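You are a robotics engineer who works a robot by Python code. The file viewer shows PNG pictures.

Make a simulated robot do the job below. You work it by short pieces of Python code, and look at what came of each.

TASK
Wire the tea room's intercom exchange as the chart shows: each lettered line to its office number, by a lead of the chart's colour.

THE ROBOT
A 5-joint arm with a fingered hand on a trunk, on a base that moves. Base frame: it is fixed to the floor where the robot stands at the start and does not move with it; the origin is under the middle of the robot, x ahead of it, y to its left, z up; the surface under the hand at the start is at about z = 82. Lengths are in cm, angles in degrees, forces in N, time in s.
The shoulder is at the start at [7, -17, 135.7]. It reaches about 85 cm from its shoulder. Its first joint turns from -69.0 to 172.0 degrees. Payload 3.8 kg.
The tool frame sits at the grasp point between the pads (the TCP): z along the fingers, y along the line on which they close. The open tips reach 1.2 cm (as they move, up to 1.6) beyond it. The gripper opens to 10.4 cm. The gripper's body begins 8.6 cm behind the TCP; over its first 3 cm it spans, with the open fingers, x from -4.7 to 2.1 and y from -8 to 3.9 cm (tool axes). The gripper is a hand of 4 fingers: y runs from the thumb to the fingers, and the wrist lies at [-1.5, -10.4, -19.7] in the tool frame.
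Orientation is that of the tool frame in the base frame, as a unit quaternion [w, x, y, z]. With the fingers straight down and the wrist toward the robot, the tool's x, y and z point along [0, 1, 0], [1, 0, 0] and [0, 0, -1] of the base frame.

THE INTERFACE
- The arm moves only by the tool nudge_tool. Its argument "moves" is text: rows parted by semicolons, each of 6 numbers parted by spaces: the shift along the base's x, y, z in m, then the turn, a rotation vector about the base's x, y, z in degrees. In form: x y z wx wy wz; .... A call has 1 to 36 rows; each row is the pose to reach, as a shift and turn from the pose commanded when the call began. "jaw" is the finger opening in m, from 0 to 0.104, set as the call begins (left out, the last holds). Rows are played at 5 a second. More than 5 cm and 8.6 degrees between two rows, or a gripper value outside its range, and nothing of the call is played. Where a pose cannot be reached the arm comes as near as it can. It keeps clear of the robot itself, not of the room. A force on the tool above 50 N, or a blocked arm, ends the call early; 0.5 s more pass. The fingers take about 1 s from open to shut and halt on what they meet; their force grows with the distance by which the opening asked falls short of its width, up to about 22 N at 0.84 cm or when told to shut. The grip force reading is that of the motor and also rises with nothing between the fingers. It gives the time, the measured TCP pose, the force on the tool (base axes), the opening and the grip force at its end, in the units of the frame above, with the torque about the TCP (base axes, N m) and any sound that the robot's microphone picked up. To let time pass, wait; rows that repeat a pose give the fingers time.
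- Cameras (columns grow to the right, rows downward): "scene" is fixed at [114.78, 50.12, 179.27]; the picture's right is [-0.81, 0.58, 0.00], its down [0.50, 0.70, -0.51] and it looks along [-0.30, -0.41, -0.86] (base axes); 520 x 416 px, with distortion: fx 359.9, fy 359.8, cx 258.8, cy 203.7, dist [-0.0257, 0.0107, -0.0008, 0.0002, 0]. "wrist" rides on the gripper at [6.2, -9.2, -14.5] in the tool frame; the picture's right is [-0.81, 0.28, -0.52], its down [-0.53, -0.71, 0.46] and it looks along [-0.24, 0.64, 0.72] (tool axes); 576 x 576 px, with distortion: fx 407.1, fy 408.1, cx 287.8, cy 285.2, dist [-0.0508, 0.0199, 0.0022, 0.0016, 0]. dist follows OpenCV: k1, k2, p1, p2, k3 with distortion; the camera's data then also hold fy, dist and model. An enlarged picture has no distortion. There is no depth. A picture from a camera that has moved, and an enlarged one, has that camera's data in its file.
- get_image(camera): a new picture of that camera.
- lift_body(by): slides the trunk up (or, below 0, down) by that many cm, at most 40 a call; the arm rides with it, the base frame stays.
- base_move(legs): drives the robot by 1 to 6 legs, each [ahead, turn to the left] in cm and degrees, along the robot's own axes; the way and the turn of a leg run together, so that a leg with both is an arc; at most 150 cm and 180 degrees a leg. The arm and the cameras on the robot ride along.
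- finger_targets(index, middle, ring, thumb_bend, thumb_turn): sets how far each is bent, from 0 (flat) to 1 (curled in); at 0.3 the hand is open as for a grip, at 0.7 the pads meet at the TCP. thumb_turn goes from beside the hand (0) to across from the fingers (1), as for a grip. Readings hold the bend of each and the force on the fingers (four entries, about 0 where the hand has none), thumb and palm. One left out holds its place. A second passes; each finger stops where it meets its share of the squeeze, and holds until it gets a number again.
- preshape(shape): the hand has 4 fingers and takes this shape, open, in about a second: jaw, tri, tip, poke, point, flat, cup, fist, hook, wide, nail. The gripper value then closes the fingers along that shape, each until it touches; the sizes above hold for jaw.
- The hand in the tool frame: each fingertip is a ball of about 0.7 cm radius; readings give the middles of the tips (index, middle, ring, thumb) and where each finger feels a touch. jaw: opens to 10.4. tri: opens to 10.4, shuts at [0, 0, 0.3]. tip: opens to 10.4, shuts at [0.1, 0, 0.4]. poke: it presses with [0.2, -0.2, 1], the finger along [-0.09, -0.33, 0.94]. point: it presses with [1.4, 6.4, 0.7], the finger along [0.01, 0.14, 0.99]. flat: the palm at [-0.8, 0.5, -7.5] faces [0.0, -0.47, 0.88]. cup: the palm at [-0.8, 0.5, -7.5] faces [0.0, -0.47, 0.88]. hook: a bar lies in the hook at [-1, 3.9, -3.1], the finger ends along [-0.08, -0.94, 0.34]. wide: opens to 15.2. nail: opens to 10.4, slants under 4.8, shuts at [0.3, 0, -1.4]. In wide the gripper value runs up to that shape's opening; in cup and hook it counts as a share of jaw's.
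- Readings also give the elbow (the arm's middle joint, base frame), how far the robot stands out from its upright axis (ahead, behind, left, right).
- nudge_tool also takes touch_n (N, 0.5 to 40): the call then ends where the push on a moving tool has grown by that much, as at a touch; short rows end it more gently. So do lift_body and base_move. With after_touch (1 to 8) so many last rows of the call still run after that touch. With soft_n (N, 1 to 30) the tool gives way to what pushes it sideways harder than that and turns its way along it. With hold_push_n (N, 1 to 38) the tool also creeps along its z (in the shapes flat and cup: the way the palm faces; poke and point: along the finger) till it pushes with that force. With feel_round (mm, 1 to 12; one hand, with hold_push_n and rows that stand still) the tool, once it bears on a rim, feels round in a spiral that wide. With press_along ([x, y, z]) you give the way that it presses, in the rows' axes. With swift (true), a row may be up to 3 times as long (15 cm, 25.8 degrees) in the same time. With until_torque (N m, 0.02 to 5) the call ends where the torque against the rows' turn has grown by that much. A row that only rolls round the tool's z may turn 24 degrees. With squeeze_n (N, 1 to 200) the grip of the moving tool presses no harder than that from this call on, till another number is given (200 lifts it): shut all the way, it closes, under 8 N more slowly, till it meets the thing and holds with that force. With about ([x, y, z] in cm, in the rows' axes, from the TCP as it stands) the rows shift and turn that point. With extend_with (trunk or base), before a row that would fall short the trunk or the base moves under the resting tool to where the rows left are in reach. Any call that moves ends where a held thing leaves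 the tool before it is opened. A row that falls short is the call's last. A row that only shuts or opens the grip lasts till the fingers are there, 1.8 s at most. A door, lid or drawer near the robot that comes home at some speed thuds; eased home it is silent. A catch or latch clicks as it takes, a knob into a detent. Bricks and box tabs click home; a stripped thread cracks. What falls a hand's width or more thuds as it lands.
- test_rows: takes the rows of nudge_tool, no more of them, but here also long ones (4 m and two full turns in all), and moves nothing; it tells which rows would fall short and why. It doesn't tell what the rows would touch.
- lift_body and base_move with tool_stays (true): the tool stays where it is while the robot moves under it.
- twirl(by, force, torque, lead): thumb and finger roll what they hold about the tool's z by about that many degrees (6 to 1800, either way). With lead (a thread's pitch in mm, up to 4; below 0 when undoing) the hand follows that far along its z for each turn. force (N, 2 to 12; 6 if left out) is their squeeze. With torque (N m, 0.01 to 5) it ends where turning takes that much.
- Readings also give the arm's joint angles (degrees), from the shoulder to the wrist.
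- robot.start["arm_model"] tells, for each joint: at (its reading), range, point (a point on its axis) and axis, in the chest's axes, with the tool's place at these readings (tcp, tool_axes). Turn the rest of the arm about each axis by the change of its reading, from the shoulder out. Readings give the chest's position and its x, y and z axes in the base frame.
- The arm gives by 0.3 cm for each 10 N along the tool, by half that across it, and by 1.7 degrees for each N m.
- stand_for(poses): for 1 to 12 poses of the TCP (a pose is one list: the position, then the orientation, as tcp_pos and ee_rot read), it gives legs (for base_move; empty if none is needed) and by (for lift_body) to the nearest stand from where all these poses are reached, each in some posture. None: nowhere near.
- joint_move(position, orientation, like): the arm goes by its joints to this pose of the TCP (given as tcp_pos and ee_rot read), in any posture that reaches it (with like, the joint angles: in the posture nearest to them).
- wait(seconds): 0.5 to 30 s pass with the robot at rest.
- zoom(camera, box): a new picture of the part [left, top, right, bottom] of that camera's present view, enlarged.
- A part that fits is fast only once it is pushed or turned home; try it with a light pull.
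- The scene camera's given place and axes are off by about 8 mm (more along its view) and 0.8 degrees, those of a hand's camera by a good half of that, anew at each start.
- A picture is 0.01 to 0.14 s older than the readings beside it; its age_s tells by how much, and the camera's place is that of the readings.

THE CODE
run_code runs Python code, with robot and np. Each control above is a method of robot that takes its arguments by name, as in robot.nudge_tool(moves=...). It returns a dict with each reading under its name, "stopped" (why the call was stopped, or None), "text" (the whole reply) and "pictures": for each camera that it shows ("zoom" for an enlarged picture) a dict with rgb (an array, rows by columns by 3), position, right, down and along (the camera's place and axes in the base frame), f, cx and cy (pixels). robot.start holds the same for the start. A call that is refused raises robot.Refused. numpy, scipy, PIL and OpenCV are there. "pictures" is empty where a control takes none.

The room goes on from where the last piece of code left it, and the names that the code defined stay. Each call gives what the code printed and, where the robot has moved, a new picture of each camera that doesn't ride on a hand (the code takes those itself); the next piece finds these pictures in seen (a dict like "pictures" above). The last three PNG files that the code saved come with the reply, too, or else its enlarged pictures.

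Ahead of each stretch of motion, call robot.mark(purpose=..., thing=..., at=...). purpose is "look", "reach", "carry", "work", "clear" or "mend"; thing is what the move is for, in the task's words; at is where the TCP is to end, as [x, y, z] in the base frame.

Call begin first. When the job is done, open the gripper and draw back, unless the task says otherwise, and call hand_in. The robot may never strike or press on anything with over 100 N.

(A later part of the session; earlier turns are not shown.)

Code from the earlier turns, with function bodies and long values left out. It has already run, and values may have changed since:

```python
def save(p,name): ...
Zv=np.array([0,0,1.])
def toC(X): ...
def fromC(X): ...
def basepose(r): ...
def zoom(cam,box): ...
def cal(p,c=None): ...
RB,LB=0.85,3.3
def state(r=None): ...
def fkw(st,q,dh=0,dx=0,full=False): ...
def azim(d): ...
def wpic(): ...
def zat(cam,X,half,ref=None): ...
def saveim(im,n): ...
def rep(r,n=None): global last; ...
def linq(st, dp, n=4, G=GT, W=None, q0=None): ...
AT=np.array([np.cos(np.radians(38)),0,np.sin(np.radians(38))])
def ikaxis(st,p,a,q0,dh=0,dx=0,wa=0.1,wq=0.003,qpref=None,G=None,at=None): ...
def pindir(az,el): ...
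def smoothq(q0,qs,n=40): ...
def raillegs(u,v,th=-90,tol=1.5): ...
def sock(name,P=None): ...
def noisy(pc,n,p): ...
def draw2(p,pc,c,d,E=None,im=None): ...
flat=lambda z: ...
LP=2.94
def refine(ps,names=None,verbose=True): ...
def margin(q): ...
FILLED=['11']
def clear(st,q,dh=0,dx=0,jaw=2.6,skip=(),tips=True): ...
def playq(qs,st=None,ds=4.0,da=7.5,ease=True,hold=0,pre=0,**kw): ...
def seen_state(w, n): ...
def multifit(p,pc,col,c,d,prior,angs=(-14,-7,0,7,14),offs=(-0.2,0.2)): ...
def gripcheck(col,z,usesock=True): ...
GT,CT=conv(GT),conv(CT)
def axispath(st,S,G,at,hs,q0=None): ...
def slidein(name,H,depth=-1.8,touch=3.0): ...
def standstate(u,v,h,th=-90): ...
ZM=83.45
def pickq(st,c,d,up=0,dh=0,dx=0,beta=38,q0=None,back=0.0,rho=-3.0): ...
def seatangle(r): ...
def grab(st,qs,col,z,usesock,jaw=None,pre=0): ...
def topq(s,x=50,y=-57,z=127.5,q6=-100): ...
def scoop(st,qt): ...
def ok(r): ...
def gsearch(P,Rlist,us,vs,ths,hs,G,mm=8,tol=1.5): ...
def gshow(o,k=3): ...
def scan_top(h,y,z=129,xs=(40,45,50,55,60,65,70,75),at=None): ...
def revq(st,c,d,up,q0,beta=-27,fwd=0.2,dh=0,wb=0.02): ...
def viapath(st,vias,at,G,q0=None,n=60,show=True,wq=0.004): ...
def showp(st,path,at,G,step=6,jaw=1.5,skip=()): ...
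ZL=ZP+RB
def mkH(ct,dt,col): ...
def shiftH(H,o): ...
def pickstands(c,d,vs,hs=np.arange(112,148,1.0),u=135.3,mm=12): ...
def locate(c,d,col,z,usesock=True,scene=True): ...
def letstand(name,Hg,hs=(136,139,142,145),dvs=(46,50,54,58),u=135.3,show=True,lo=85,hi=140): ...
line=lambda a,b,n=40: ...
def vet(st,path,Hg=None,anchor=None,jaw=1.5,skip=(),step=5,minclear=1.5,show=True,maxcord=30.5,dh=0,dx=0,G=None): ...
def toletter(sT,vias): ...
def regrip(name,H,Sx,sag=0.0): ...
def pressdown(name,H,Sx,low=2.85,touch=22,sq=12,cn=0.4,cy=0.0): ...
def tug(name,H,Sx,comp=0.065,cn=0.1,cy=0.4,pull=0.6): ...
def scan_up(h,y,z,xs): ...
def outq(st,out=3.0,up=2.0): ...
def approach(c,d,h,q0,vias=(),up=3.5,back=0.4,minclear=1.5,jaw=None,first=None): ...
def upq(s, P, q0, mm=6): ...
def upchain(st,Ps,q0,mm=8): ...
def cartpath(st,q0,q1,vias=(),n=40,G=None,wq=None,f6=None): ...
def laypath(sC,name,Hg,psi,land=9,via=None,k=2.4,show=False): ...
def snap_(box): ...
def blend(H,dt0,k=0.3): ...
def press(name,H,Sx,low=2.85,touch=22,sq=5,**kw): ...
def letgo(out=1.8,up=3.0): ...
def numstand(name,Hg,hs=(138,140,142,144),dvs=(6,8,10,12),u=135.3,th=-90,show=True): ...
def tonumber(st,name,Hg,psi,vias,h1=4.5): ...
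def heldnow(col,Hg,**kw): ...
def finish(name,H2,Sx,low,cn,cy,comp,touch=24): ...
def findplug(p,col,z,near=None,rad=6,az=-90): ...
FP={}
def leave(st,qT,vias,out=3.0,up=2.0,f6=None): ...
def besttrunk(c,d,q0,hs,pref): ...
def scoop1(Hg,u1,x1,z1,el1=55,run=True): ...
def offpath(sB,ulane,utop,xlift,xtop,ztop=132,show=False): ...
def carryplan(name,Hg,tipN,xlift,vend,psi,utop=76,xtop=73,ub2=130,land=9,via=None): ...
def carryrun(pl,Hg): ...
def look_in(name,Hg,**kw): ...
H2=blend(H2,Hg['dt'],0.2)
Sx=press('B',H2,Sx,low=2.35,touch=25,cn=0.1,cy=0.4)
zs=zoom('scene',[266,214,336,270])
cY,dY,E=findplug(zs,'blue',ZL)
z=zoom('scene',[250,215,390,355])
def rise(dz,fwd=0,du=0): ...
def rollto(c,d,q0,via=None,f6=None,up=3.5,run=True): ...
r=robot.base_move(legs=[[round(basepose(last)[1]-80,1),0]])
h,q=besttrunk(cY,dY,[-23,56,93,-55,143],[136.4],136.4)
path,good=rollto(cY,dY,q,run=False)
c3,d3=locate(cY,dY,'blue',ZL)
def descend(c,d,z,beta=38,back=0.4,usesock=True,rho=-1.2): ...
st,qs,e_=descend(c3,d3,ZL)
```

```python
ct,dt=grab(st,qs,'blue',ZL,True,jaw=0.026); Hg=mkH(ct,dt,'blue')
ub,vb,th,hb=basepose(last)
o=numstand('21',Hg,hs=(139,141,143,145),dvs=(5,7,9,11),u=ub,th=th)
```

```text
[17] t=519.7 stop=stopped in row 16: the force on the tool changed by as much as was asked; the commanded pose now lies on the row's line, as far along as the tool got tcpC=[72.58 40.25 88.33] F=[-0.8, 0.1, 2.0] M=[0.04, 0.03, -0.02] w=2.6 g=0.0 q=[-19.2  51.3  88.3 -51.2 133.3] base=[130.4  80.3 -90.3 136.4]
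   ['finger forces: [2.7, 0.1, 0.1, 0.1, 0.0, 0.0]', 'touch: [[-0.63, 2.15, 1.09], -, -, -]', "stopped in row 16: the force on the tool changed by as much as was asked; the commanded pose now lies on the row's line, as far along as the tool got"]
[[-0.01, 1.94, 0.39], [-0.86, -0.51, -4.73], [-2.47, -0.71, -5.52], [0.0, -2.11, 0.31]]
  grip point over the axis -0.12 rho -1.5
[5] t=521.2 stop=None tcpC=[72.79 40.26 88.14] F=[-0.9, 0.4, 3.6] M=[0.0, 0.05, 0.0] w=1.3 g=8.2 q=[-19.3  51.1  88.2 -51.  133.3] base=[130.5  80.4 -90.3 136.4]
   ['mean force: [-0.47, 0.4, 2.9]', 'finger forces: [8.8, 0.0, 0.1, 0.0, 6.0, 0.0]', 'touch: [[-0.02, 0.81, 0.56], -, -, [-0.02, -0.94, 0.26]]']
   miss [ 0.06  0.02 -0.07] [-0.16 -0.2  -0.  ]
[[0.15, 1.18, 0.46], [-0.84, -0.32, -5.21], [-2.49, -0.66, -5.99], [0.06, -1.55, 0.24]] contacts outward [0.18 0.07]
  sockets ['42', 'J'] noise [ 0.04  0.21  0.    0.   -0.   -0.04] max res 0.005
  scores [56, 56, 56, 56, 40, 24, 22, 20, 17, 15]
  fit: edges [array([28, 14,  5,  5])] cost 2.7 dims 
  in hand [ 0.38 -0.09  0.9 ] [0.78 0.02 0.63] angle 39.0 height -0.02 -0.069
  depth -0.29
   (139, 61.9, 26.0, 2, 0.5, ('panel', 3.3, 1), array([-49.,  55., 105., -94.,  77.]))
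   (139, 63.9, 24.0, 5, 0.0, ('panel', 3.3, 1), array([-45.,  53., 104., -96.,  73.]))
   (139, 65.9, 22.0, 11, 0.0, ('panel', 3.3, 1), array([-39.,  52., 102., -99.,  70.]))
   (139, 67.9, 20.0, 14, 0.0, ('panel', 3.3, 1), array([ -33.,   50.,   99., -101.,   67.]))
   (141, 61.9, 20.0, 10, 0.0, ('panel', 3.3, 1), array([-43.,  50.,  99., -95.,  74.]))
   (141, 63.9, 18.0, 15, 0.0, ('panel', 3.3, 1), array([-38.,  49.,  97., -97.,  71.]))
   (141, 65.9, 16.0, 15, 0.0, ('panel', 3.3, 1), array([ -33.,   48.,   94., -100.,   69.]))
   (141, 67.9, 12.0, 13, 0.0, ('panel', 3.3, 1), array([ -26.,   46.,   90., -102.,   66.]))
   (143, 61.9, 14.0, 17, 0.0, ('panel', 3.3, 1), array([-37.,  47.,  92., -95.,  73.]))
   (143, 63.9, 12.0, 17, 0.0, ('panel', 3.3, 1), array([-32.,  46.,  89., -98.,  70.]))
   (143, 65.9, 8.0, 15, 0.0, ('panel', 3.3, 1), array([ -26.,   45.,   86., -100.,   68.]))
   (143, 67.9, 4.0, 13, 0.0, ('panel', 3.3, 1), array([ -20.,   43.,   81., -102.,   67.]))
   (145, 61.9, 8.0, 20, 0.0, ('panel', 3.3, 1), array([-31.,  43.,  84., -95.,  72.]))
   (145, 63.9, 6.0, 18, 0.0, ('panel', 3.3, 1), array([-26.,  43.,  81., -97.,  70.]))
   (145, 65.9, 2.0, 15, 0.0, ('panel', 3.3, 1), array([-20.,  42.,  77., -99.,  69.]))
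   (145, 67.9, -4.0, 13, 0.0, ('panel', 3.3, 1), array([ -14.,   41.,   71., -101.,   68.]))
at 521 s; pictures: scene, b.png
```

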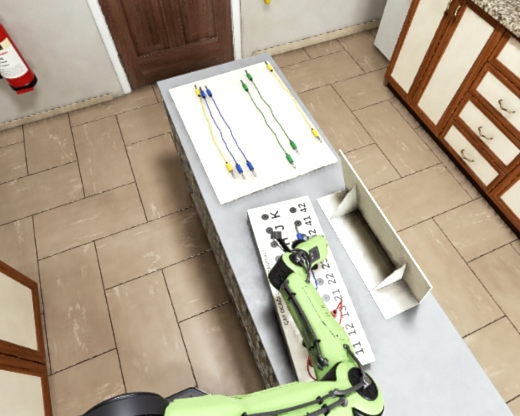

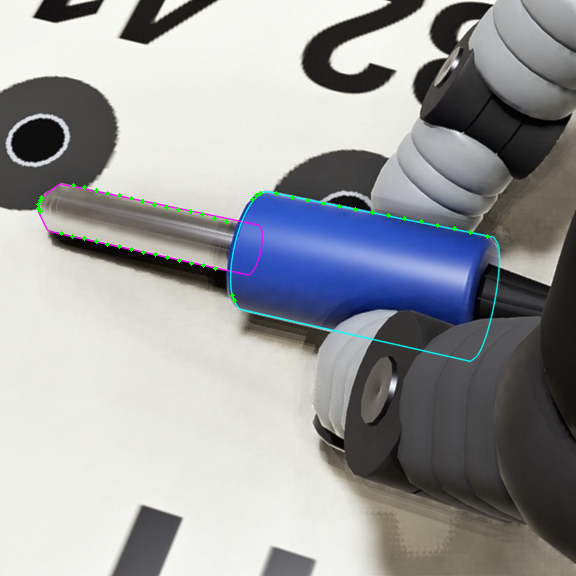

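```python
def to_number(name,anchor,Hg,h,dv,psi,um=-1.5,vm=-2.0,zm=99):
    S=sock(name); Sc=toC(S); ub,vb,th,hb=basepose(last); dh=h-hb; st=state(); vT=Sc[1]+dv; dvb=vb-vT
    s1=dict(st); s1['c']=st['c']+Zv*dh
    def mid(s):
        q1=s['q'] if dh>2 else linq(s,[0,0,2.5],1)[0]; p,R=fkw(s,q1); P0=toC(p+R@GT); Pm=np.array([Sc[0]+um,Sc[1]+vm,zm])
        qm,ep,ea=ikaxis(s,fromC(Pm),pindir(-88,-45),np.array([-35,58,102,-85,100.]),wa=0.03,wq=0.01,at=Hg['dt'])
        return smoothq(s['q'],([] if dh>2 else [q1])+cartpath(s,q1,qm,[(0.45,[(P0[0]+Pm[0])/2,P0[1]*0.6+Pm[1]*0.4,max(P0[2]+3,96.5)])],n=6))
    p1=mid(s1); assert vet(s1,p1,Hg,anchor,maxcord=33.5,minclear=0.2,show=False)
    sT=standstate(ub,vT,h,th); sT['q']=p1[-1]; assert vet(sT,[p1[-1]],Hg,anchor,maxcord=33.5,show=False)
    robot.mark(purpose='carry',thing=f"{Hg['col']} lead, plug for office {name}",at=list(np.round(S+Zv*7,1)))
    if abs(dh)>2: r=robot.lift_body(by=round(dh,1)); rep(r); ok(r)
    st=state(); r=playq(mid(st),st,squeeze_n=14); ok(r)
    r=robot.base_move(legs=[[round(basepose(last)[1]-vT,1),0]]); rep(r); ok(r)
    st=state(); P0=toC(st['p']); p2=tonumber(st,name,Hg,psi,[(0.5,[Sc[0]+um,(P0[1]+Sc[1])/2,zm])]); assert vet(st,p2,Hg,anchor,maxcord=33.5,show=False)
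    r=playq(p2,st); ok(r); print(r['fingertips'])
Hg=mkH(np.array([0.42,-0.12,0.9]),np.array([0.82,0,0.57]),'blue'); S=sock('21')
to_number('21','B',Hg,142,8.5,12)
H,H2=look_in('21',Hg)
```

```text
vet {'cl': 5.5, 'cord': 26.8, 'tip': 6.4, 'dq': 1.1, 'm': 27.1} OK
  vet {'cl': 10.6, 'cord': 30.2, 'tip': 8.5, 'dq': 0.0, 'm': 27.1} OK
[None] t=522.4 stop=None tcpC=[72.75 40.42 93.56] F=[0.4, -0.1, 0.3] M=[0.03, -0.01, 0.01] w=1.34 g=3.4 q=[-19.4  51.1  88.1 -50.9 133.3] base=[130.3  80.3 -90.3 142. ]
   ['finger forces: [2.5, 0.1, 0.0, 0.1, 2.6, 0.0]', 'touch: [[0.08, 0.66, 0.39], -, -, [-0.02, -0.94, 0.18]]']
[9] t=524.5 stop=None tcpC=[72.98 54.44 99.66] F=[0.4, 0.0, -0.1] M=[-0.03, -0.03, -0.04] w=1.13 g=5.9 q=[-38.6  66.2 112.  -88.7 104.5] base=[130.4  80.3 -90.3 142. ]
   ['finger forces: [5.5, 0.0, 0.0, 0.0, 5.8, 0.1]', 'touch: [[0.09, 0.52, 0.37], -, -, [0.0, -0.96, 0.35]]']
   miss [ 0.06 -0.16  0.02] [-0.09  0.06 -0.18]
[None] t=526.3 stop=None tcpC=[72.9  39.54 99.51] F=[0.3, 0.7, -0.4] M=[0.02, -0.02, -0.01] w=1.13 g=6.7 q=[-38.4  66.1 111.9 -88.6 104.3] base=[130.4  65.4 -90.2 142. ]
   ['finger forces: [5.6, 0.0, 0.0, 0.0, 5.7, 0.1]', 'touch: [[0.15, 0.66, 0.39], -, -, [0.0, -0.88, 0.27]]']
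  vet {'cl': 3.5, 'cord': 29.9, 'tip': 2.0, 'dq': 1.5, 'm': 5.0} OK
[9] t=528.9 stop=None tcpC=[73.96 56.56 94.02] F=[-0.2, 0.6, 0.1] M=[0.0, -0.02, 0.04] w=1.13 g=6.4 q=[ -33.6   49.6   97.3 -105.6   67.2] base=[130.3  65.5 -90.2 142. ]
   ['finger forces: [5.6, 0.0, 0.0, 0.0, 5.6, 0.0]', 'touch: [[0.08, 0.58, 0.39], -, -, [-0.04, -0.9, 0.33]]']
   miss [-0.03  0.18 -0.2 ] [-0.   -0.01  0.05]
[[0.15, 1.18, 0.46], [-0.77, -0.22, -5.78], [-2.52, -0.4, -6.61], [0.11, -1.38, 0.28]]
  sockets ['23'] noise [-0.04 -0.    0.05 -0.01  0.01 -0.01] max res 0.001
  scores [97, 92, 91, 91, 91, 38, 36, 30, 29, 23]
  fit: edges [array([28, 20, 15,  5])] cost 2.2 dims 
  in hand [ 0.43 -0.18  0.81] [0.75 0.03 0.66] angle 41.6
  tip - socket [-0.27  0.51  1.84] [-0.06  0.1  -0.99]
    -0.35 96 36 [-0.27  0.52  1.83] [-0.06  0.1  -0.99] [ 0.43 -0.17  0.83]
    0 94 53 [-0.33  0.57  1.82] [-0.07  0.11 -0.99] [ 0.42 -0.15  0.87]
    0.35 97 18 [-0.32  0.57  1.81] [-0.06  0.1  -0.99] [ 0.4  -0.12  0.91]
  tip - socket [-0.33  0.57  1.82] [-0.07  0.11 -0.99] [ 0.42 -0.15  0.87] [0.74 0.04 0.67]
at 529 s; pictures: scene, a.png, b.png, c.png
```

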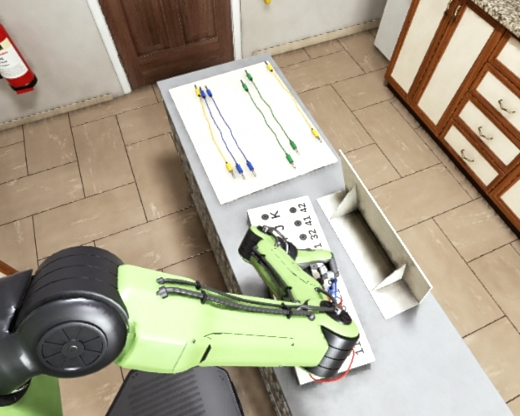

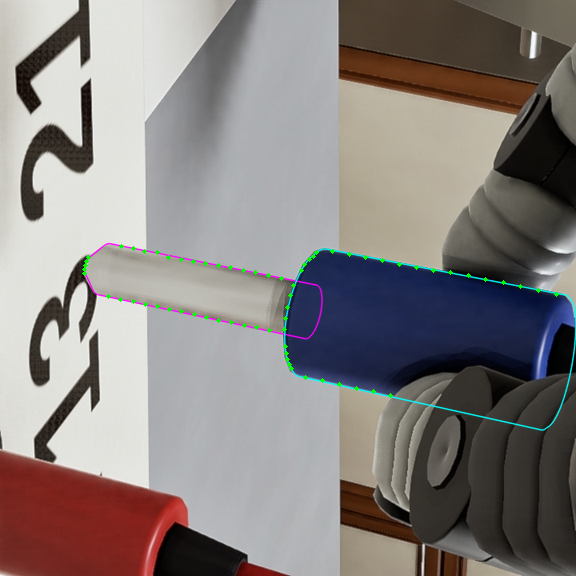

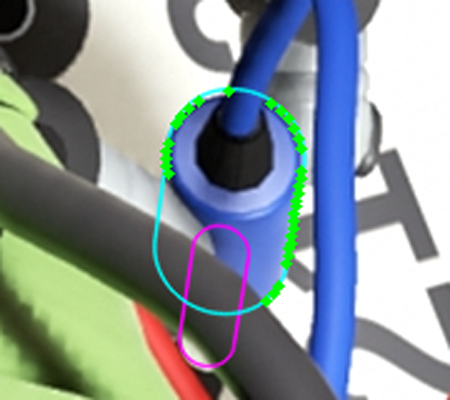

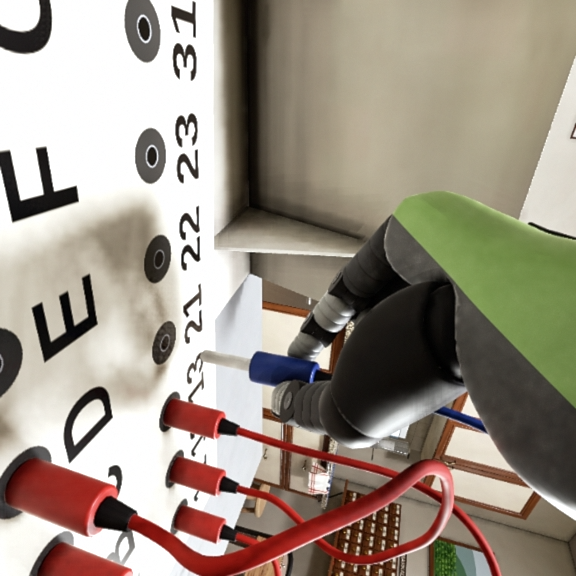

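```python
S=sock('21')
print(toC(H['tip']-S),toC(H2['tip']-S),H['dt'],H2['dt'],Hg['dt'])
st=seen_state(H2['w'],H2['n'])
for k in (0,0.1,0.2):
    Hb=blend(H2,Hg['dt'],k)
    try: axispath(st,S,Hb['Gt'],Hb['dt'],[0.7,0.25,-0.3,-0.8,-1.3,-1.55])
    except AssertionError: print('bad',k)
sc=robot.get_image(camera='scene')['pictures']['scene']; save(sc,'a.png'); save(H2['w'],'b.png')
saveim(draw2(H2['zw'],H2['pw'],H2['c'],H2['d']),'c.png')
```

```text
[-0.27  0.51  1.84] [-0.33  0.57  1.82] [0.75 0.03 0.66] [0.74 0.04 0.67] [0.82 0.   0.57]
  path [-45.  55. 105. -92.  73.] [-38.  49.  97. -94.  70.] err 0.0 margin 21
  path [-44.  54. 104. -93.  72.] [-36.  49.  96. -95.  70.] err 0.0 margin 20
  path [-42.  53. 103. -95.  71.] [-35.  48.  95. -96.  69.] err 0.0 margin 19
at 529 s; pictures: a.png, b.png, c.png
```

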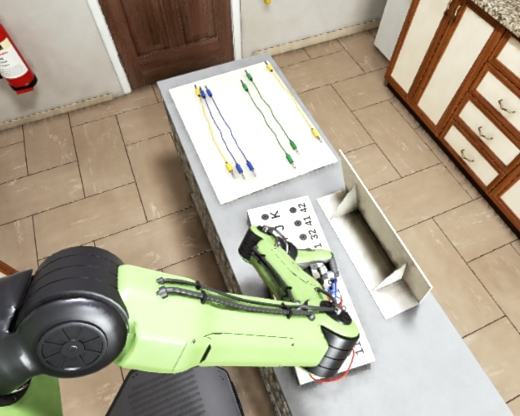

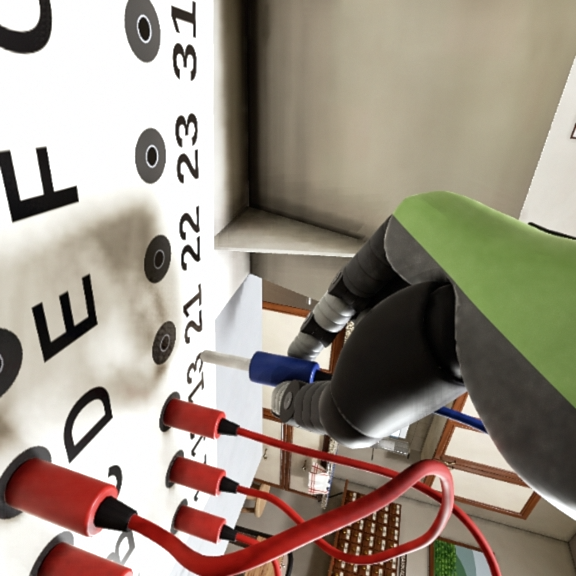

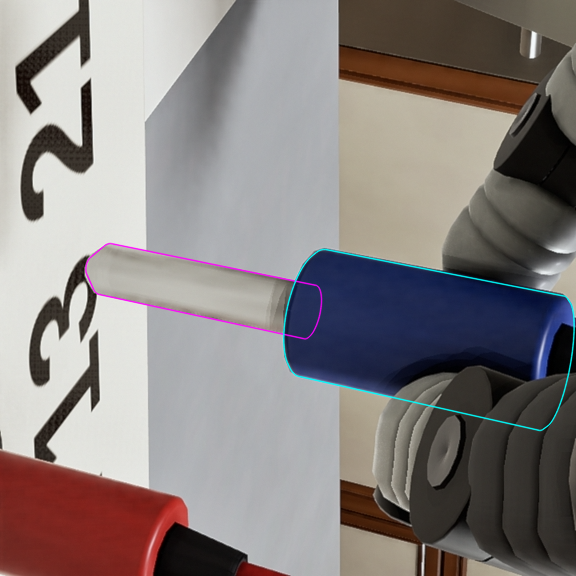

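```python
Hb=blend(H2,Hg['dt'],0.1); Hb['col']='blue'
robot.mark(purpose='work',thing='blue lead, plug into office 21',at=list(np.round(S+Zv*3.5,1)))
Sx=slidein('21',Hb,depth=-1.55,touch=6)
```

```text
path [-44.  54. 104. -93.  72.] [-36.  49.  96. -95.  70.] err 0.0 margin 20
[14] t=532.2 stop=None tcpC=[73.92 56.48 90.9 ] F=[-1.2, 1.2, 4.5] M=[0.03, 0.06, -0.02] w=1.12 g=13.4 q=[-36.3  48.7  96.3 -95.   69.7] base=[130.3  65.5 -90.3 142. ]
   ['finger forces: [12.1, 0.0, 0.1, 0.1, 11.2, 0.0]', 'touch: [[0.11, 0.72, 0.32], -, -, [-0.15, -0.77, 0.15]]']
[[0.15, 1.18, 0.46], [-0.77, -0.22, -5.78], [-2.52, -0.4, -6.61], [-0.02, -1.43, 0.17]]
  sockets ['23', '31'] noise [ 0.05 -0.12  0.03 -0.03  0.    0.02] max res 0.006
  gap 1.7 pinch - socket [-0.08 -0.39  3.66]
at 532 s; pictures: scene, a.png
```

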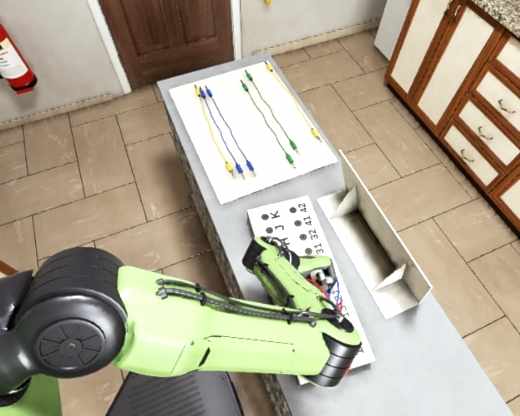

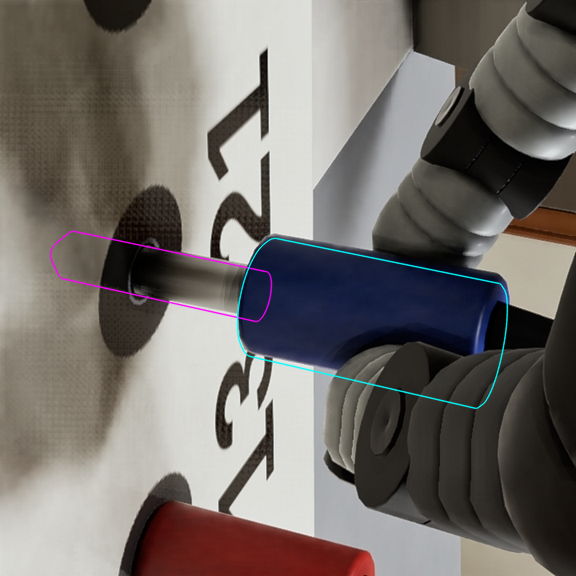

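```python
Sx=finish('21',Hb,Sx,2.7,0.15,0.1,0.04)
```

```text
path [-41.  51. 101. -94.  71.] [-44.  54. 104. -93.  73.] err 0.0 margin 21
[5] t=535.1 stop=None tcpC=[74.01 56.95 92.89] F=[-0.5, -1.1, 0.3] M=[0.03, 0.0, -0.01] w=1.95 g=0.1 q=[-44.3  53.6 103.9 -93.4  72.7] base=[130.3  65.5 -90.2 142. ]
   ['finger forces: [0.0, 0.0, 0.0, 0.0, 0.0, 0.0]']
   miss [-0.    0.15 -0.06] [-0.11  0.11 -0.4 ]
  sockets ['23', '31'] noise [ 0.02 -0.17 -0.04 -0.01 -0.    0.01] max res 0.003
  gap 1.7 pinch - socket [0.03 0.04 5.69]
  path [-43.  53. 103. -94.  72.] [-43.  53. 103. -94.  72.] err 0.0 margin 21
[6] t=536.8 stop=None tcpC=[73.95 56.83 92.6 ] F=[-1.6, 0.7, 0.2] M=[-0.01, -0.02, 0.05] w=0.0 g=5.0 q=[-43.4  53.  102.9 -93.4  72.3] base=[130.3  65.5 -90.3 142. ]
   ['mean force: [-0.78, 0.18, 0.74]', 'finger forces: [5.4, 0.0, 0.1, 0.0, 3.8, 0.0]', 'touch: [[0.46, 0.29, 0.36], -, -, [0.21, -0.32, 0.19]]']
   miss [-0.13  0.07 -0.07] [ 0.1  -0.   -0.05]
[[0.07, 0.66, 0.38], [-0.75, -0.47, -5.38], [-2.49, -0.74, -6.22], [0.0, -0.93, 0.29]]
[11] t=539.8 stop=stopped in row 11: the force on the tool changed by as much as was asked; the commanded pose now lies on the row's line, as far along as the tool got tcpC=[74.06 56.92 90.68] F=[-4.0, 4.4, 7.2] M=[0.06, 0.08, -0.03] w=0.0 g=5.3 q=[-34.9  47.9  94.8 -96.7  70.1] base=[130.3  65.7 -90.2 141.9]
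   ['finger forces: [12.0, 0.1, 0.0, 0.1, 3.3, 0.1]', 'touch: [[0.42, 0.53, 0.55], -, -, [0.02, -0.3, 0.08]]', 'heard: snap', "stopped in row 11: the force on the tool changed by as much as was asked; the commanded pose now lies on the row's line, as far along as the tool got"]
   miss [-0.15  0.27  0.74] [0.83 0.89 0.52]
[[0.17, 0.77, 0.48], [-0.76, -0.29, -5.73], [-2.56, -0.45, -6.43], [-0.19, -0.82, 0.3]]
  sockets ['23'] noise [-0.05 -0.    0.09 -0.02  0.01 -0.01] max res 0.002
  gap 0.18 pinch - socket [ 0.02 -0.01  3.57]
  force back,y -5.1 2.9 offset back,y 0.01 -0.01
at 540 s; pictures: scene, a.png
```

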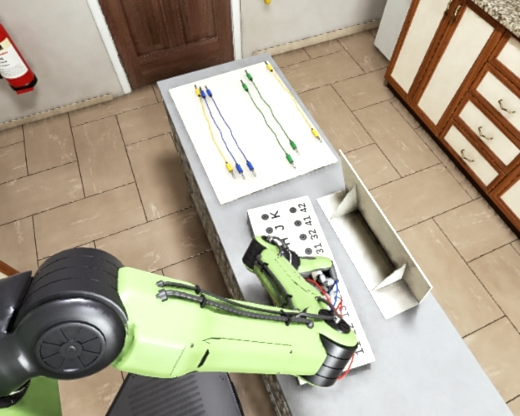

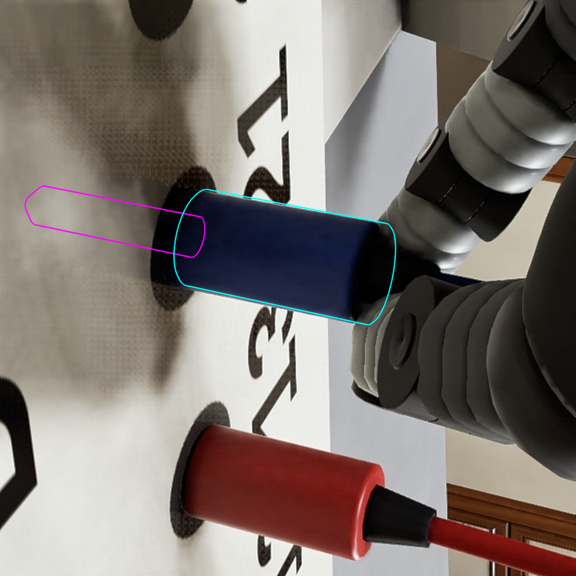

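```python
Sy=tug('21',Hb,Sx,comp=0.04,cn=0.15,cy=0.1)
```

```text
[5] t=540.9 stop=None tcpC=[73.83 57.08 91.63] F=[-1.4, 4.0, 0.0] M=[0.03, 0.02, 0.0] w=0.0 g=5.3 q=[-39.6  50.4  99.1 -94.6  71.3] base=[130.2  65.5 -90.2 141.9]
   ['mean force: [-1.38, 3.16, -0.07]', 'finger forces: [2.8, 0.1, 0.0, 0.0, 1.4, 0.0]', 'touch: [[0.43, 0.28, 0.31], -, -, [0.56, -0.3, 0.29]]']
   miss [ 0.09  0.11 -0.41] [-0.46 -0.55  0.41]
  sockets ['23', '31'] noise [ 0.02 -0.05  0.11 -0.03  0.01  0.02] max res 0.006
  gap 0.14 pinch - socket [-0.19  0.13  4.33]
at 541 s; pictures: scene, b.png
```

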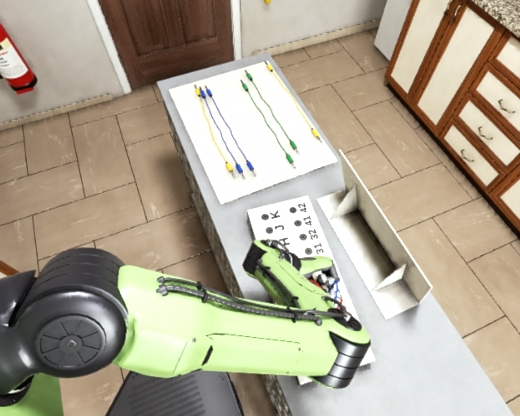

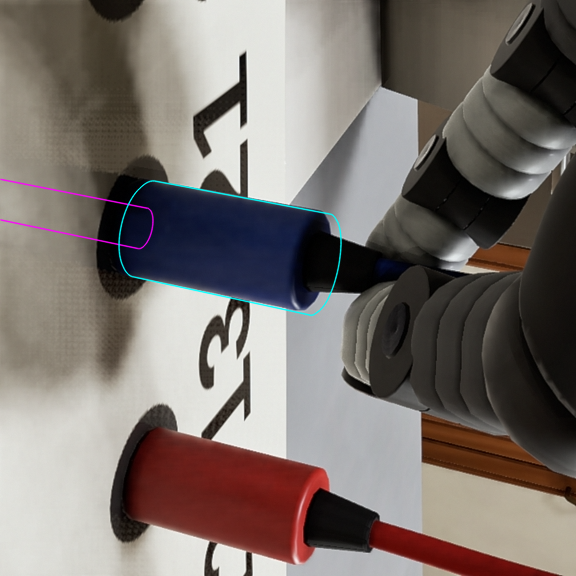

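```python
FILLED.append('21')
print({k:(toC(v[0]).round(2),round(azim(toC(v[1])),1)) for k,v in FP.items()})
zs=zat('scene',fromC([78,-29,83.5]),25); save(zs,'a.png')
c,d=FP[6][:2]
pickstands(c,d,[0,4,8,12,16,20],u=130)
st=state(); vb=basepose(last)[1]
qT=np.array([-10,49,80,-37,120.]); path=leave(st,qT,[(0.35,[74,vb-23,96.5])],3,2,f6=lambda a:a**1.3); vet(st,path,jaw=2.6,skip=('21',))
```

```text
{4: (array([ 66.91, -32.89,  83.45]), np.float64(-89.2)), 6: (array([ 76.49, -29.53,  83.45]), np.float64(-88.0)), 7: (array([ 78.92, -29.85,  83.45]), np.float64(-91.5)), 8: (array([ 80.34, -31.51,  83.45]), np.float64(-91.6))}
   v12 h128 (127-130) m32 q[-27.  59. 101. -52. 140.]
   v16 h130 (129-132) m46 q[-14.  49.  92. -51. 126.]
   v20 h131 (130-132) m55 q[ -4.  42.  83. -50. 117.]
    [-40.  55. 108. -96.  73.] [74.4 51.9 94.4] az-68 el-82 ('D', 6.0, 6) m 19 
    [-43.  62. 113. -88.  82.] [74.2 46.2 96.1] az-73 el-72 ('panel', 8.0, 6) m 23 
    [-41.  66. 111. -78.  91.] [74.  40.1 96.4] az-71 el-59 ('panel', 8.2, 6) m 25 
    [-36.  65. 107. -68.  98.] [73.6 34.4 96.4] az-72 el-45 ('panel', 8.1, 6) m 30 
    [-30.  62. 101. -60. 105.] [73.2 29.6 96.3] az-73 el-32 ('panel', 8.0, 6) m 36 
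    [-24.  58.  95. -51. 111.] [72.9 25.4 96. ] az-75 el-19 ('panel', 7.9, 6) m 42 
    [-17.  54.  88. -44. 115.] [72.6 21.6 95.6] az-79 el-8 ('panel', 8.6, 6) m 49 
    [-10.  49.  80. -37. 120.] [72.4 18.1 95.1] az-83 el2 ('panel', 9.2, 13) m 52 
  vet {'cl': 3.1, 'cord': 0.0, 'tip': 99.0, 'dq': 2.3, 'm': 17.0} OK
at 541 s; pictures: a.png
```

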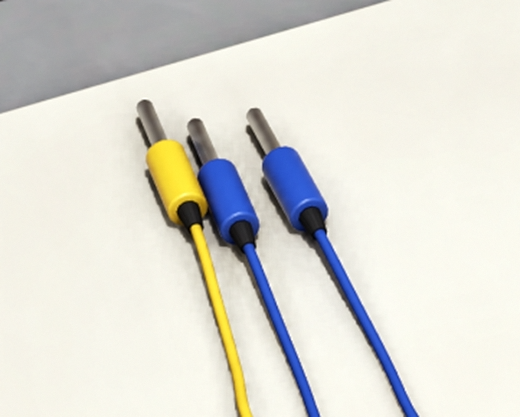

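```python
letstand('F',Hg,hs=(130,133,136),dvs=(44,47,50),u=130)
robot.mark(purpose='clear',thing='blue lead, plug in office 21',at=list(np.round(fkw(st,path[-1])[0],1)))
r=playq(path,st,pre=2,jaw=0.021)
c,d=FP[6][:2]
robot.mark(purpose='reach',thing='blue lead for line F',at=list(np.round(c,1)))
legs=raillegs(130,16); print(legs)
r=robot.base_move(legs=legs); rep(r)
```

```text
(130, 97.0, 116.0, 36, 0.0, ('panel', 3.0, 1), array([-11.,  47., 102., -36., -14.]))
   (133, 94.0, 132.0, 35, 0.0, ('D', 2.5, 9), array([-21.,  52.,  98., -18., -12.]))
   (133, 97.0, 118.0, 41, 0.0, ('D', 2.9, 9), array([-11.,  43.,  96., -29., -18.]))
   (136, 94.0, 128.0, 43, 0.0, ('D', 2.5, 9), array([-18.,  46.,  93., -17., -17.]))
   (136, 97.0, 120.0, 46, 0.0, ('D', 2.9, 9), array([-10.,  40.,  90., -24., -22.]))
[18] t=545.6 stop=None tcpC=[72.73 18.35 96.16] F=[0.3, 0.5, -0.3] M=[0.0, 0.01, 0.01] w=2.21 g=0.0 q=[ -9.9  49.   80.1 -36.7 119.9] base=[130.3  65.5 -90.2 141.8]
   ['finger forces: [0.0, 0.0, 0.0, 0.0, 0.0, 0.0]']
   miss [ 0.28 -0.16  0.31] [-0.25  0.1   0.27]
[[49.5, 0]]
[None] t=548.7 stop=None tcpC=[ 72.33 -30.84  96.06] F=[0.0, -0.3, -0.3] M=[0.0, 0.02, -0.01] w=2.21 g=0.0 q=[-10.   49.   80.1 -36.7 120. ] base=[130.2  16.4 -90.2 141.9]
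   ['finger forces: [0.0, 0.0, 0.1, 0.0, 0.0, 0.0]']
at 549 s; pictures: scene
```

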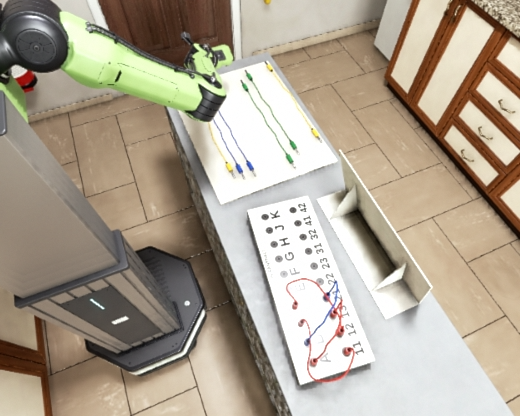

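```python
h,q=besttrunk(c,d,[-14,49,92,-51,126],np.arange(128,137),133)
cs=c+fromC([-0.5,0,0])
approach(cs,d,h,q)
c3,d3=locate(c,d,'blue',ZM,usesock=False)
save(wpic(),'b.png')
```

```text
trunk 130 [-14.  48.  91. -50. 125.] [ 0.2  0.1 -0. ] 47
  pre-pick [-16.  53.  97. -56. 129.] [-2.1 -1.6  0.6]
  vet {'cl': 12.1, 'cord': 0.0, 'tip': 99.0, 'dq': 0.5, 'm': 42.6} OK
[2] t=549.5 stop=None tcpC=[ 75.79 -29.14  99.66] F=[-0.1, -0.5, 0.4] M=[-0.01, 0.0, 0.02] w=2.21 g=0.0 q=[-15.5  52.7  96.8 -56.1 129.2] base=[130.2  16.2 -90.2 141.8]
   ['finger forces: [0.0, 0.0, 0.0, 0.1, 0.1, 0.0]']
   miss [-0.29 -0.34  0.03] [0.2  0.21 0.1 ]
[None] t=551.4 stop=None tcpC=[ 75.94 -28.94  87.56] F=[0.5, -0.4, -0.4] M=[0.0, 0.02, -0.01] w=2.21 g=0.1 q=[-15.3  52.6  96.7 -56.1 129. ] base=[130.1  16.3 -90.2 130. ]
   ['finger forces: [0.0, 0.0, 0.0, 0.1, 0.0, 0.0]']
  scores [58, 58, 58, 58, 58, 36, 28, 28, 19]
  fit: edges [array([28,  0, 14,  5])] cost 0.7 dims 
  moved by [0.02 0.03 0.  ] -0.2 now [ 76.5  -29.5   83.45] -88.2
at 551 s; pictures: scene, a.png, b.png
```

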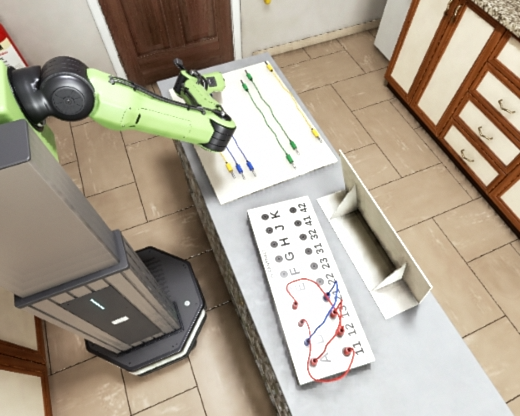

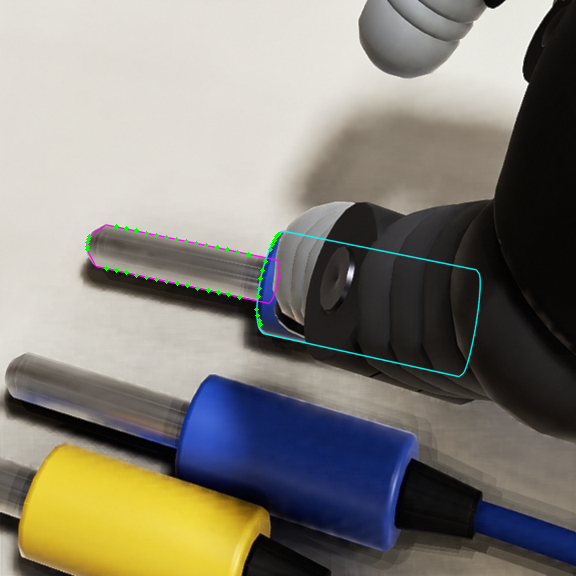

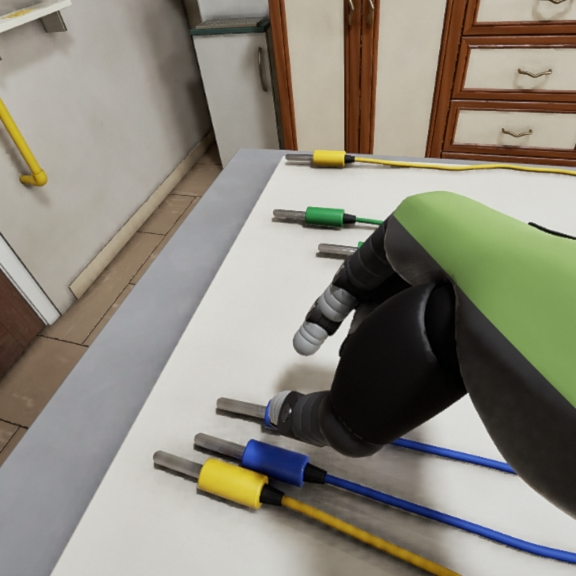

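```python
print(last['fingertips'],GT,AT)
w=wpic(); zw=zat('wrist',fromC([78.9,-31,83.45]),80,w); pw=noisy(cal(zw),np.zeros(6),zw)
c7,d7,E=multifit(zw,pw,'blue',FP[7][0],FP[7][1],flat(ZM),angs=(-3,0,3),offs=(-0.2,0,0.2)); print(toC(c7),azim(toC(d7)))
ft=np.array(last['fingertips']); gapc=(toC(c7)[0]+toC(c3)[0])/2; off=gapc-0.05-(toC(c3)[0]+abs(ft[3][1])); print('gap centre',gapc,'offset',off)
cs=c3+fromC([off,0,0])
st,qs,e=descend(cs,d3,ZM,usesock=False)
for q in qs:
    p,R=fkw(st,q); print([toC(p+R@ft[k]).round(2) for k in (0,3)])
```

```text
[[0.02, 1.84, 0.38], [-0.88, -0.37, -4.74], [-2.53, -0.7, -5.52], [0.01, -1.87, 0.37]] [-0.22  0.1   0.8 ] [0.79 0.   0.62]
  scores [89, 89, 89, 89, 89, 89, 89, 89, 89]
  fit: edges [array([26, 20, 13,  5])] cost 2.0 dims 
[ 78.93 -29.81  83.45] -91.66076540350753
gap centre 77.71460719854274 offset -0.7091045110636998
  from 3.32 side 0.06 [-14.  49.  90. -50. 125.] roll -1.2 yaw -0.0 pitch 0.0 ('table', 0.9, 13) margin 47
[array([ 74.04, -29.06,  85.58]), array([ 77.75, -28.98,  85.6 ])]
[array([ 74.03, -29.08,  84.1 ]), array([ 77.74, -28.96,  84.16])]
[array([ 74.03, -29.09,  83.23]), array([ 77.73, -28.95,  83.33])]
at 551 s; pictures: 690_zoom.png
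```

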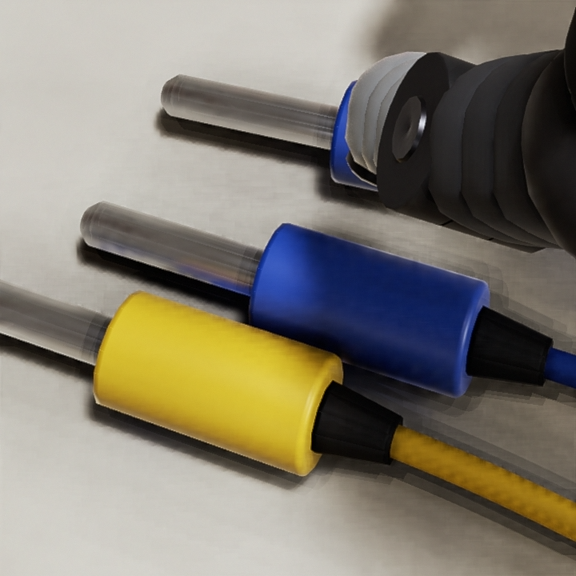

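```python
ct,dt=grab(st,qs,'blue',ZM,False)
save(wpic(),'c.png')
```

```text
[17] t=555.0 stop=stopped in row 16: the force on the tool changed by as much as was asked; the commanded pose now lies on the row's line, as far along as the tool got tcpC=[ 75.8  -28.84  84.22] F=[-0.1, 1.1, 0.8] M=[0.01, 0.02, -0.02] w=2.16 g=0.1 q=[-13.8  48.7  90.3 -49.7 125.7] base=[130.1  16.3 -90.2 130. ]
   ['finger forces: [1.3, 0.0, 0.0, 0.1, 0.1, 0.1]', 'touch: [[-0.53, 1.78, 1.07], -, -, -]', "stopped in row 16: the force on the tool changed by as much as was asked; the commanded pose now lies on the row's line, as far along as the tool got"]
[[-0.01, 1.73, 0.39], [-0.88, -0.37, -4.74], [-2.53, -0.7, -5.52], [0.01, -1.87, 0.37]]
  grip point over the axis 0.01 rho -1.2
[5] t=556.5 stop=None tcpC=[ 75.86 -28.79  84.13] F=[0.3, 0.4, 5.2] M=[-0.02, -0.02, -0.03] w=0.94 g=7.7 q=[-13.7  48.5  90.2 -49.5 125.6] base=[130.1  16.4 -90.2 130. ]
   ['mean force: [-0.46, 0.73, 4.2]', 'finger forces: [9.9, 0.1, 0.0, 0.0, 9.1, 0.0]', 'touch: [[-0.04, 0.6, 0.54], -, -, [-0.1, -0.98, 0.47]]']
   miss [ 0.2  -0.02  0.09] [-0.1  -0.04  0.01]
[[0.15, 0.95, 0.38], [-0.81, -0.32, -5.29], [-2.55, -0.65, -6.12], [0.02, -1.56, 0.29]] contacts outward [0.24 0.22]
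  scores [86, 86, 86, 43, 36, 32, 32, 31, 25, 19]
  fit: edges [array([28, 14, 14,  5])] cost 1.2 dims 
  in hand [ 0.22 -0.17  1.07] [ 0.79 -0.02  0.61] angle 37.5 height 0.01 0.014
  depth -0.05
at 556 s; pictures: scene, b.png, c.png
```

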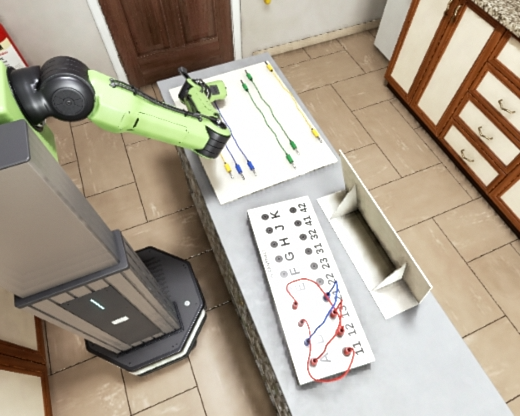

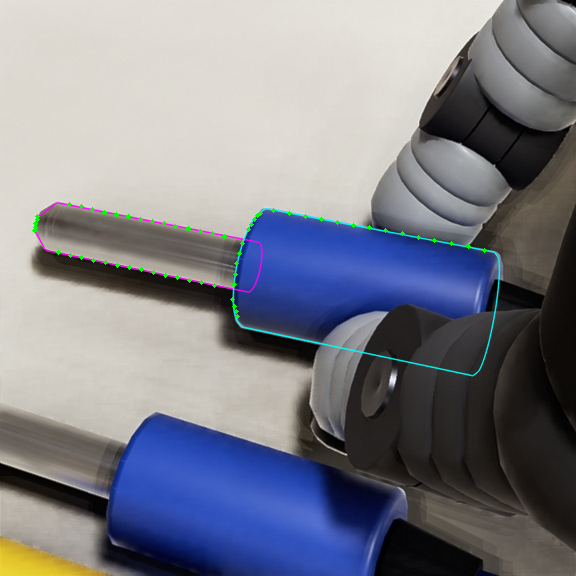

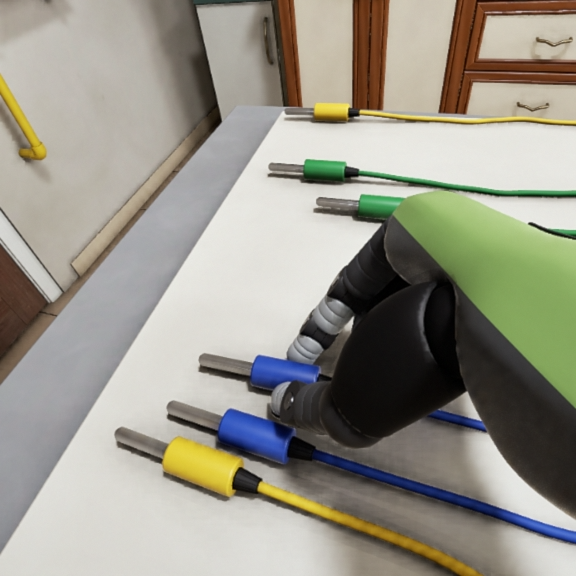

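```python
s=state()
r=playq(linq(s,[0,0,-0.22],1),s,ds=0.1,ease=False,pre=1,hold=1,jaw=0.016,squeeze_n=8); print(r['fingertips'])
s=state()
r=playq(linq(s,[0,0,0],1),s,ds=0.2,ease=False,hold=3,jaw=0.0,squeeze_n=8); print(r['fingertips'],'contacts outward',seatangle(r))
ct,dt=gripcheck('blue',ZM,False); print('  depth',round((ct-GT)@np.array([-dt[2],0,dt[0]]),2))
```

```text
[5] t=558.8 stop=None tcpC=[ 75.87 -28.74  84.11] F=[0.2, 0.7, 6.1] M=[-0.03, 0.05, 0.0] w=1.51 g=0.1 q=[-13.8  48.5  90.1 -49.3 125.6] base=[130.3  16.3 -90.2 130. ]
   ['finger forces: [5.8, 0.0, 0.0, 0.1, 1.1, 0.0]', 'touch: [[-0.43, 1.32, 1.08], -, -, [-0.43, -1.7, 1.14]]']
   miss [0.08 0.06 0.19] [ 0.05  0.11 -0.1 ]
[[0.09, 1.31, 0.42], [-0.8, -0.27, -5.73], [-2.5, -0.52, -6.51], [0.11, -1.57, 0.28]]
[4] t=560.1 stop=None tcpC=[ 75.78 -28.92  84.05] F=[0.0, -0.4, 7.2] M=[-0.01, 0.01, 0.04] w=1.28 g=8.3 q=[-13.6  48.4  90.  -49.4 125.2] base=[130.3  16.3 -90.2 130. ]
   ['mean force: [0.13, 0.72, 7.31]', 'finger forces: [11.4, 0.0, 0.1, 0.0, 10.4, 0.0]', 'touch: [[-0.09, 0.8, 0.63], -, -, [-0.14, -1.02, 0.56]]']
   miss [-0.15 -0.07 -0.06] [ 0.19 -0.05  0.06]
[[0.01, 1.12, 0.37], [-0.89, -0.35, -5.37], [-2.5, -0.65, -6.24], [0.06, -1.37, 0.28]] contacts outward [0.27 0.34]
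  scores [85, 85, 85, 85, 39, 37, 36, 30, 26, 26]
  fit: edges [array([28, 14, 14,  5])] cost 1.2 dims 
  in hand [ 0.32 -0.15  0.88] [0.79 0.01 0.61] angle 37.9 height -0.01 0.004
  depth -0.26
at 560 s; pictures: scene, b.png
```

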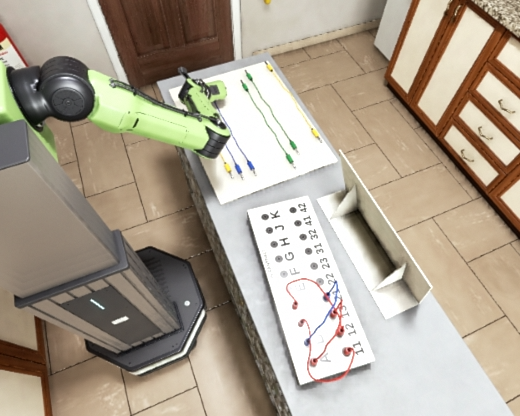

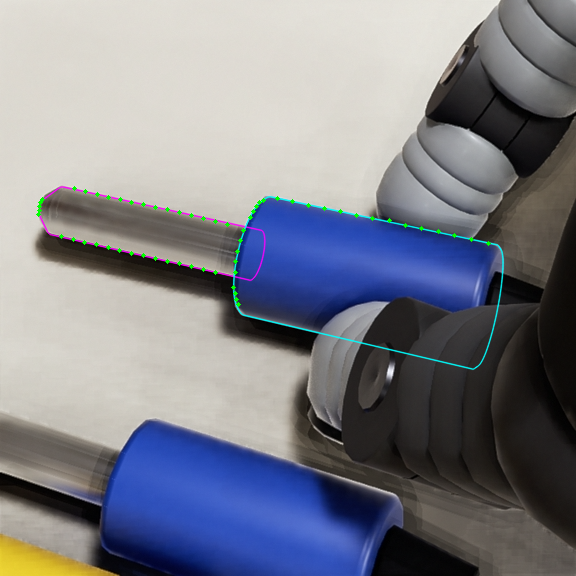

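```python
Hg=mkH(ct,dt,'blue')
zs=zat('scene',fromC([77,6,83.5]),30); save(zs,'a.png')
for nm,col,nr in (('L6','blue',[75.5,5,83.45]),('L7','blue',[79,5,83.45])):
    cN,dN,E=findplug(zs,col,ZM,near=fromC(nr),rad=2.2,az=90); print(nm,toC(cN+dN*(LB/2+LP)))
path=scoop1(Hg,76,48,99,run=False)
```

```text
found [74.93  7.12 83.45] az 87.7 [37, 32, 23, 21, 18]
L6 [75.11 11.54 83.45]
  found [79.11  7.06 83.45] az 89.5 [46, 37, 33, 23, 21]
L7 [79.16 11.49 83.45]
    [-19.  55.  94. -48. 136.] [ 74.6 -28.7  86.3] az-90 el4 ('table', 3.1, 0) m 36  tip0.1
    [-25.  61.  94. -35. 152.] [ 75.7 -29.4  88. ] az-88 el13 ('table', 4.2, 13) m 20  tip2.5
    [-26.  66.  95. -33. 160.] [ 75.6 -30.8  90.9] az-89 el17 ('table', 6.7, 13) m 12  tip5.8
    [-26.  69. 105. -51. 164.] [ 76.  -31.   94.6] az-95 el16 ('table', 10.7, 13) m 8  tip9.4
    [-20.  68. 111. -66. 164.] [ 76.  -31.7  99. ] az-103 el19 ('table', 14.9, 13) m 8  tip14.0
  vet {'cl': 1.0, 'cord': 0.0, 'tip': -2.4, 'dq': 2.5, 'm': 8.0} OK
at 560 s; pictures: a.png
```

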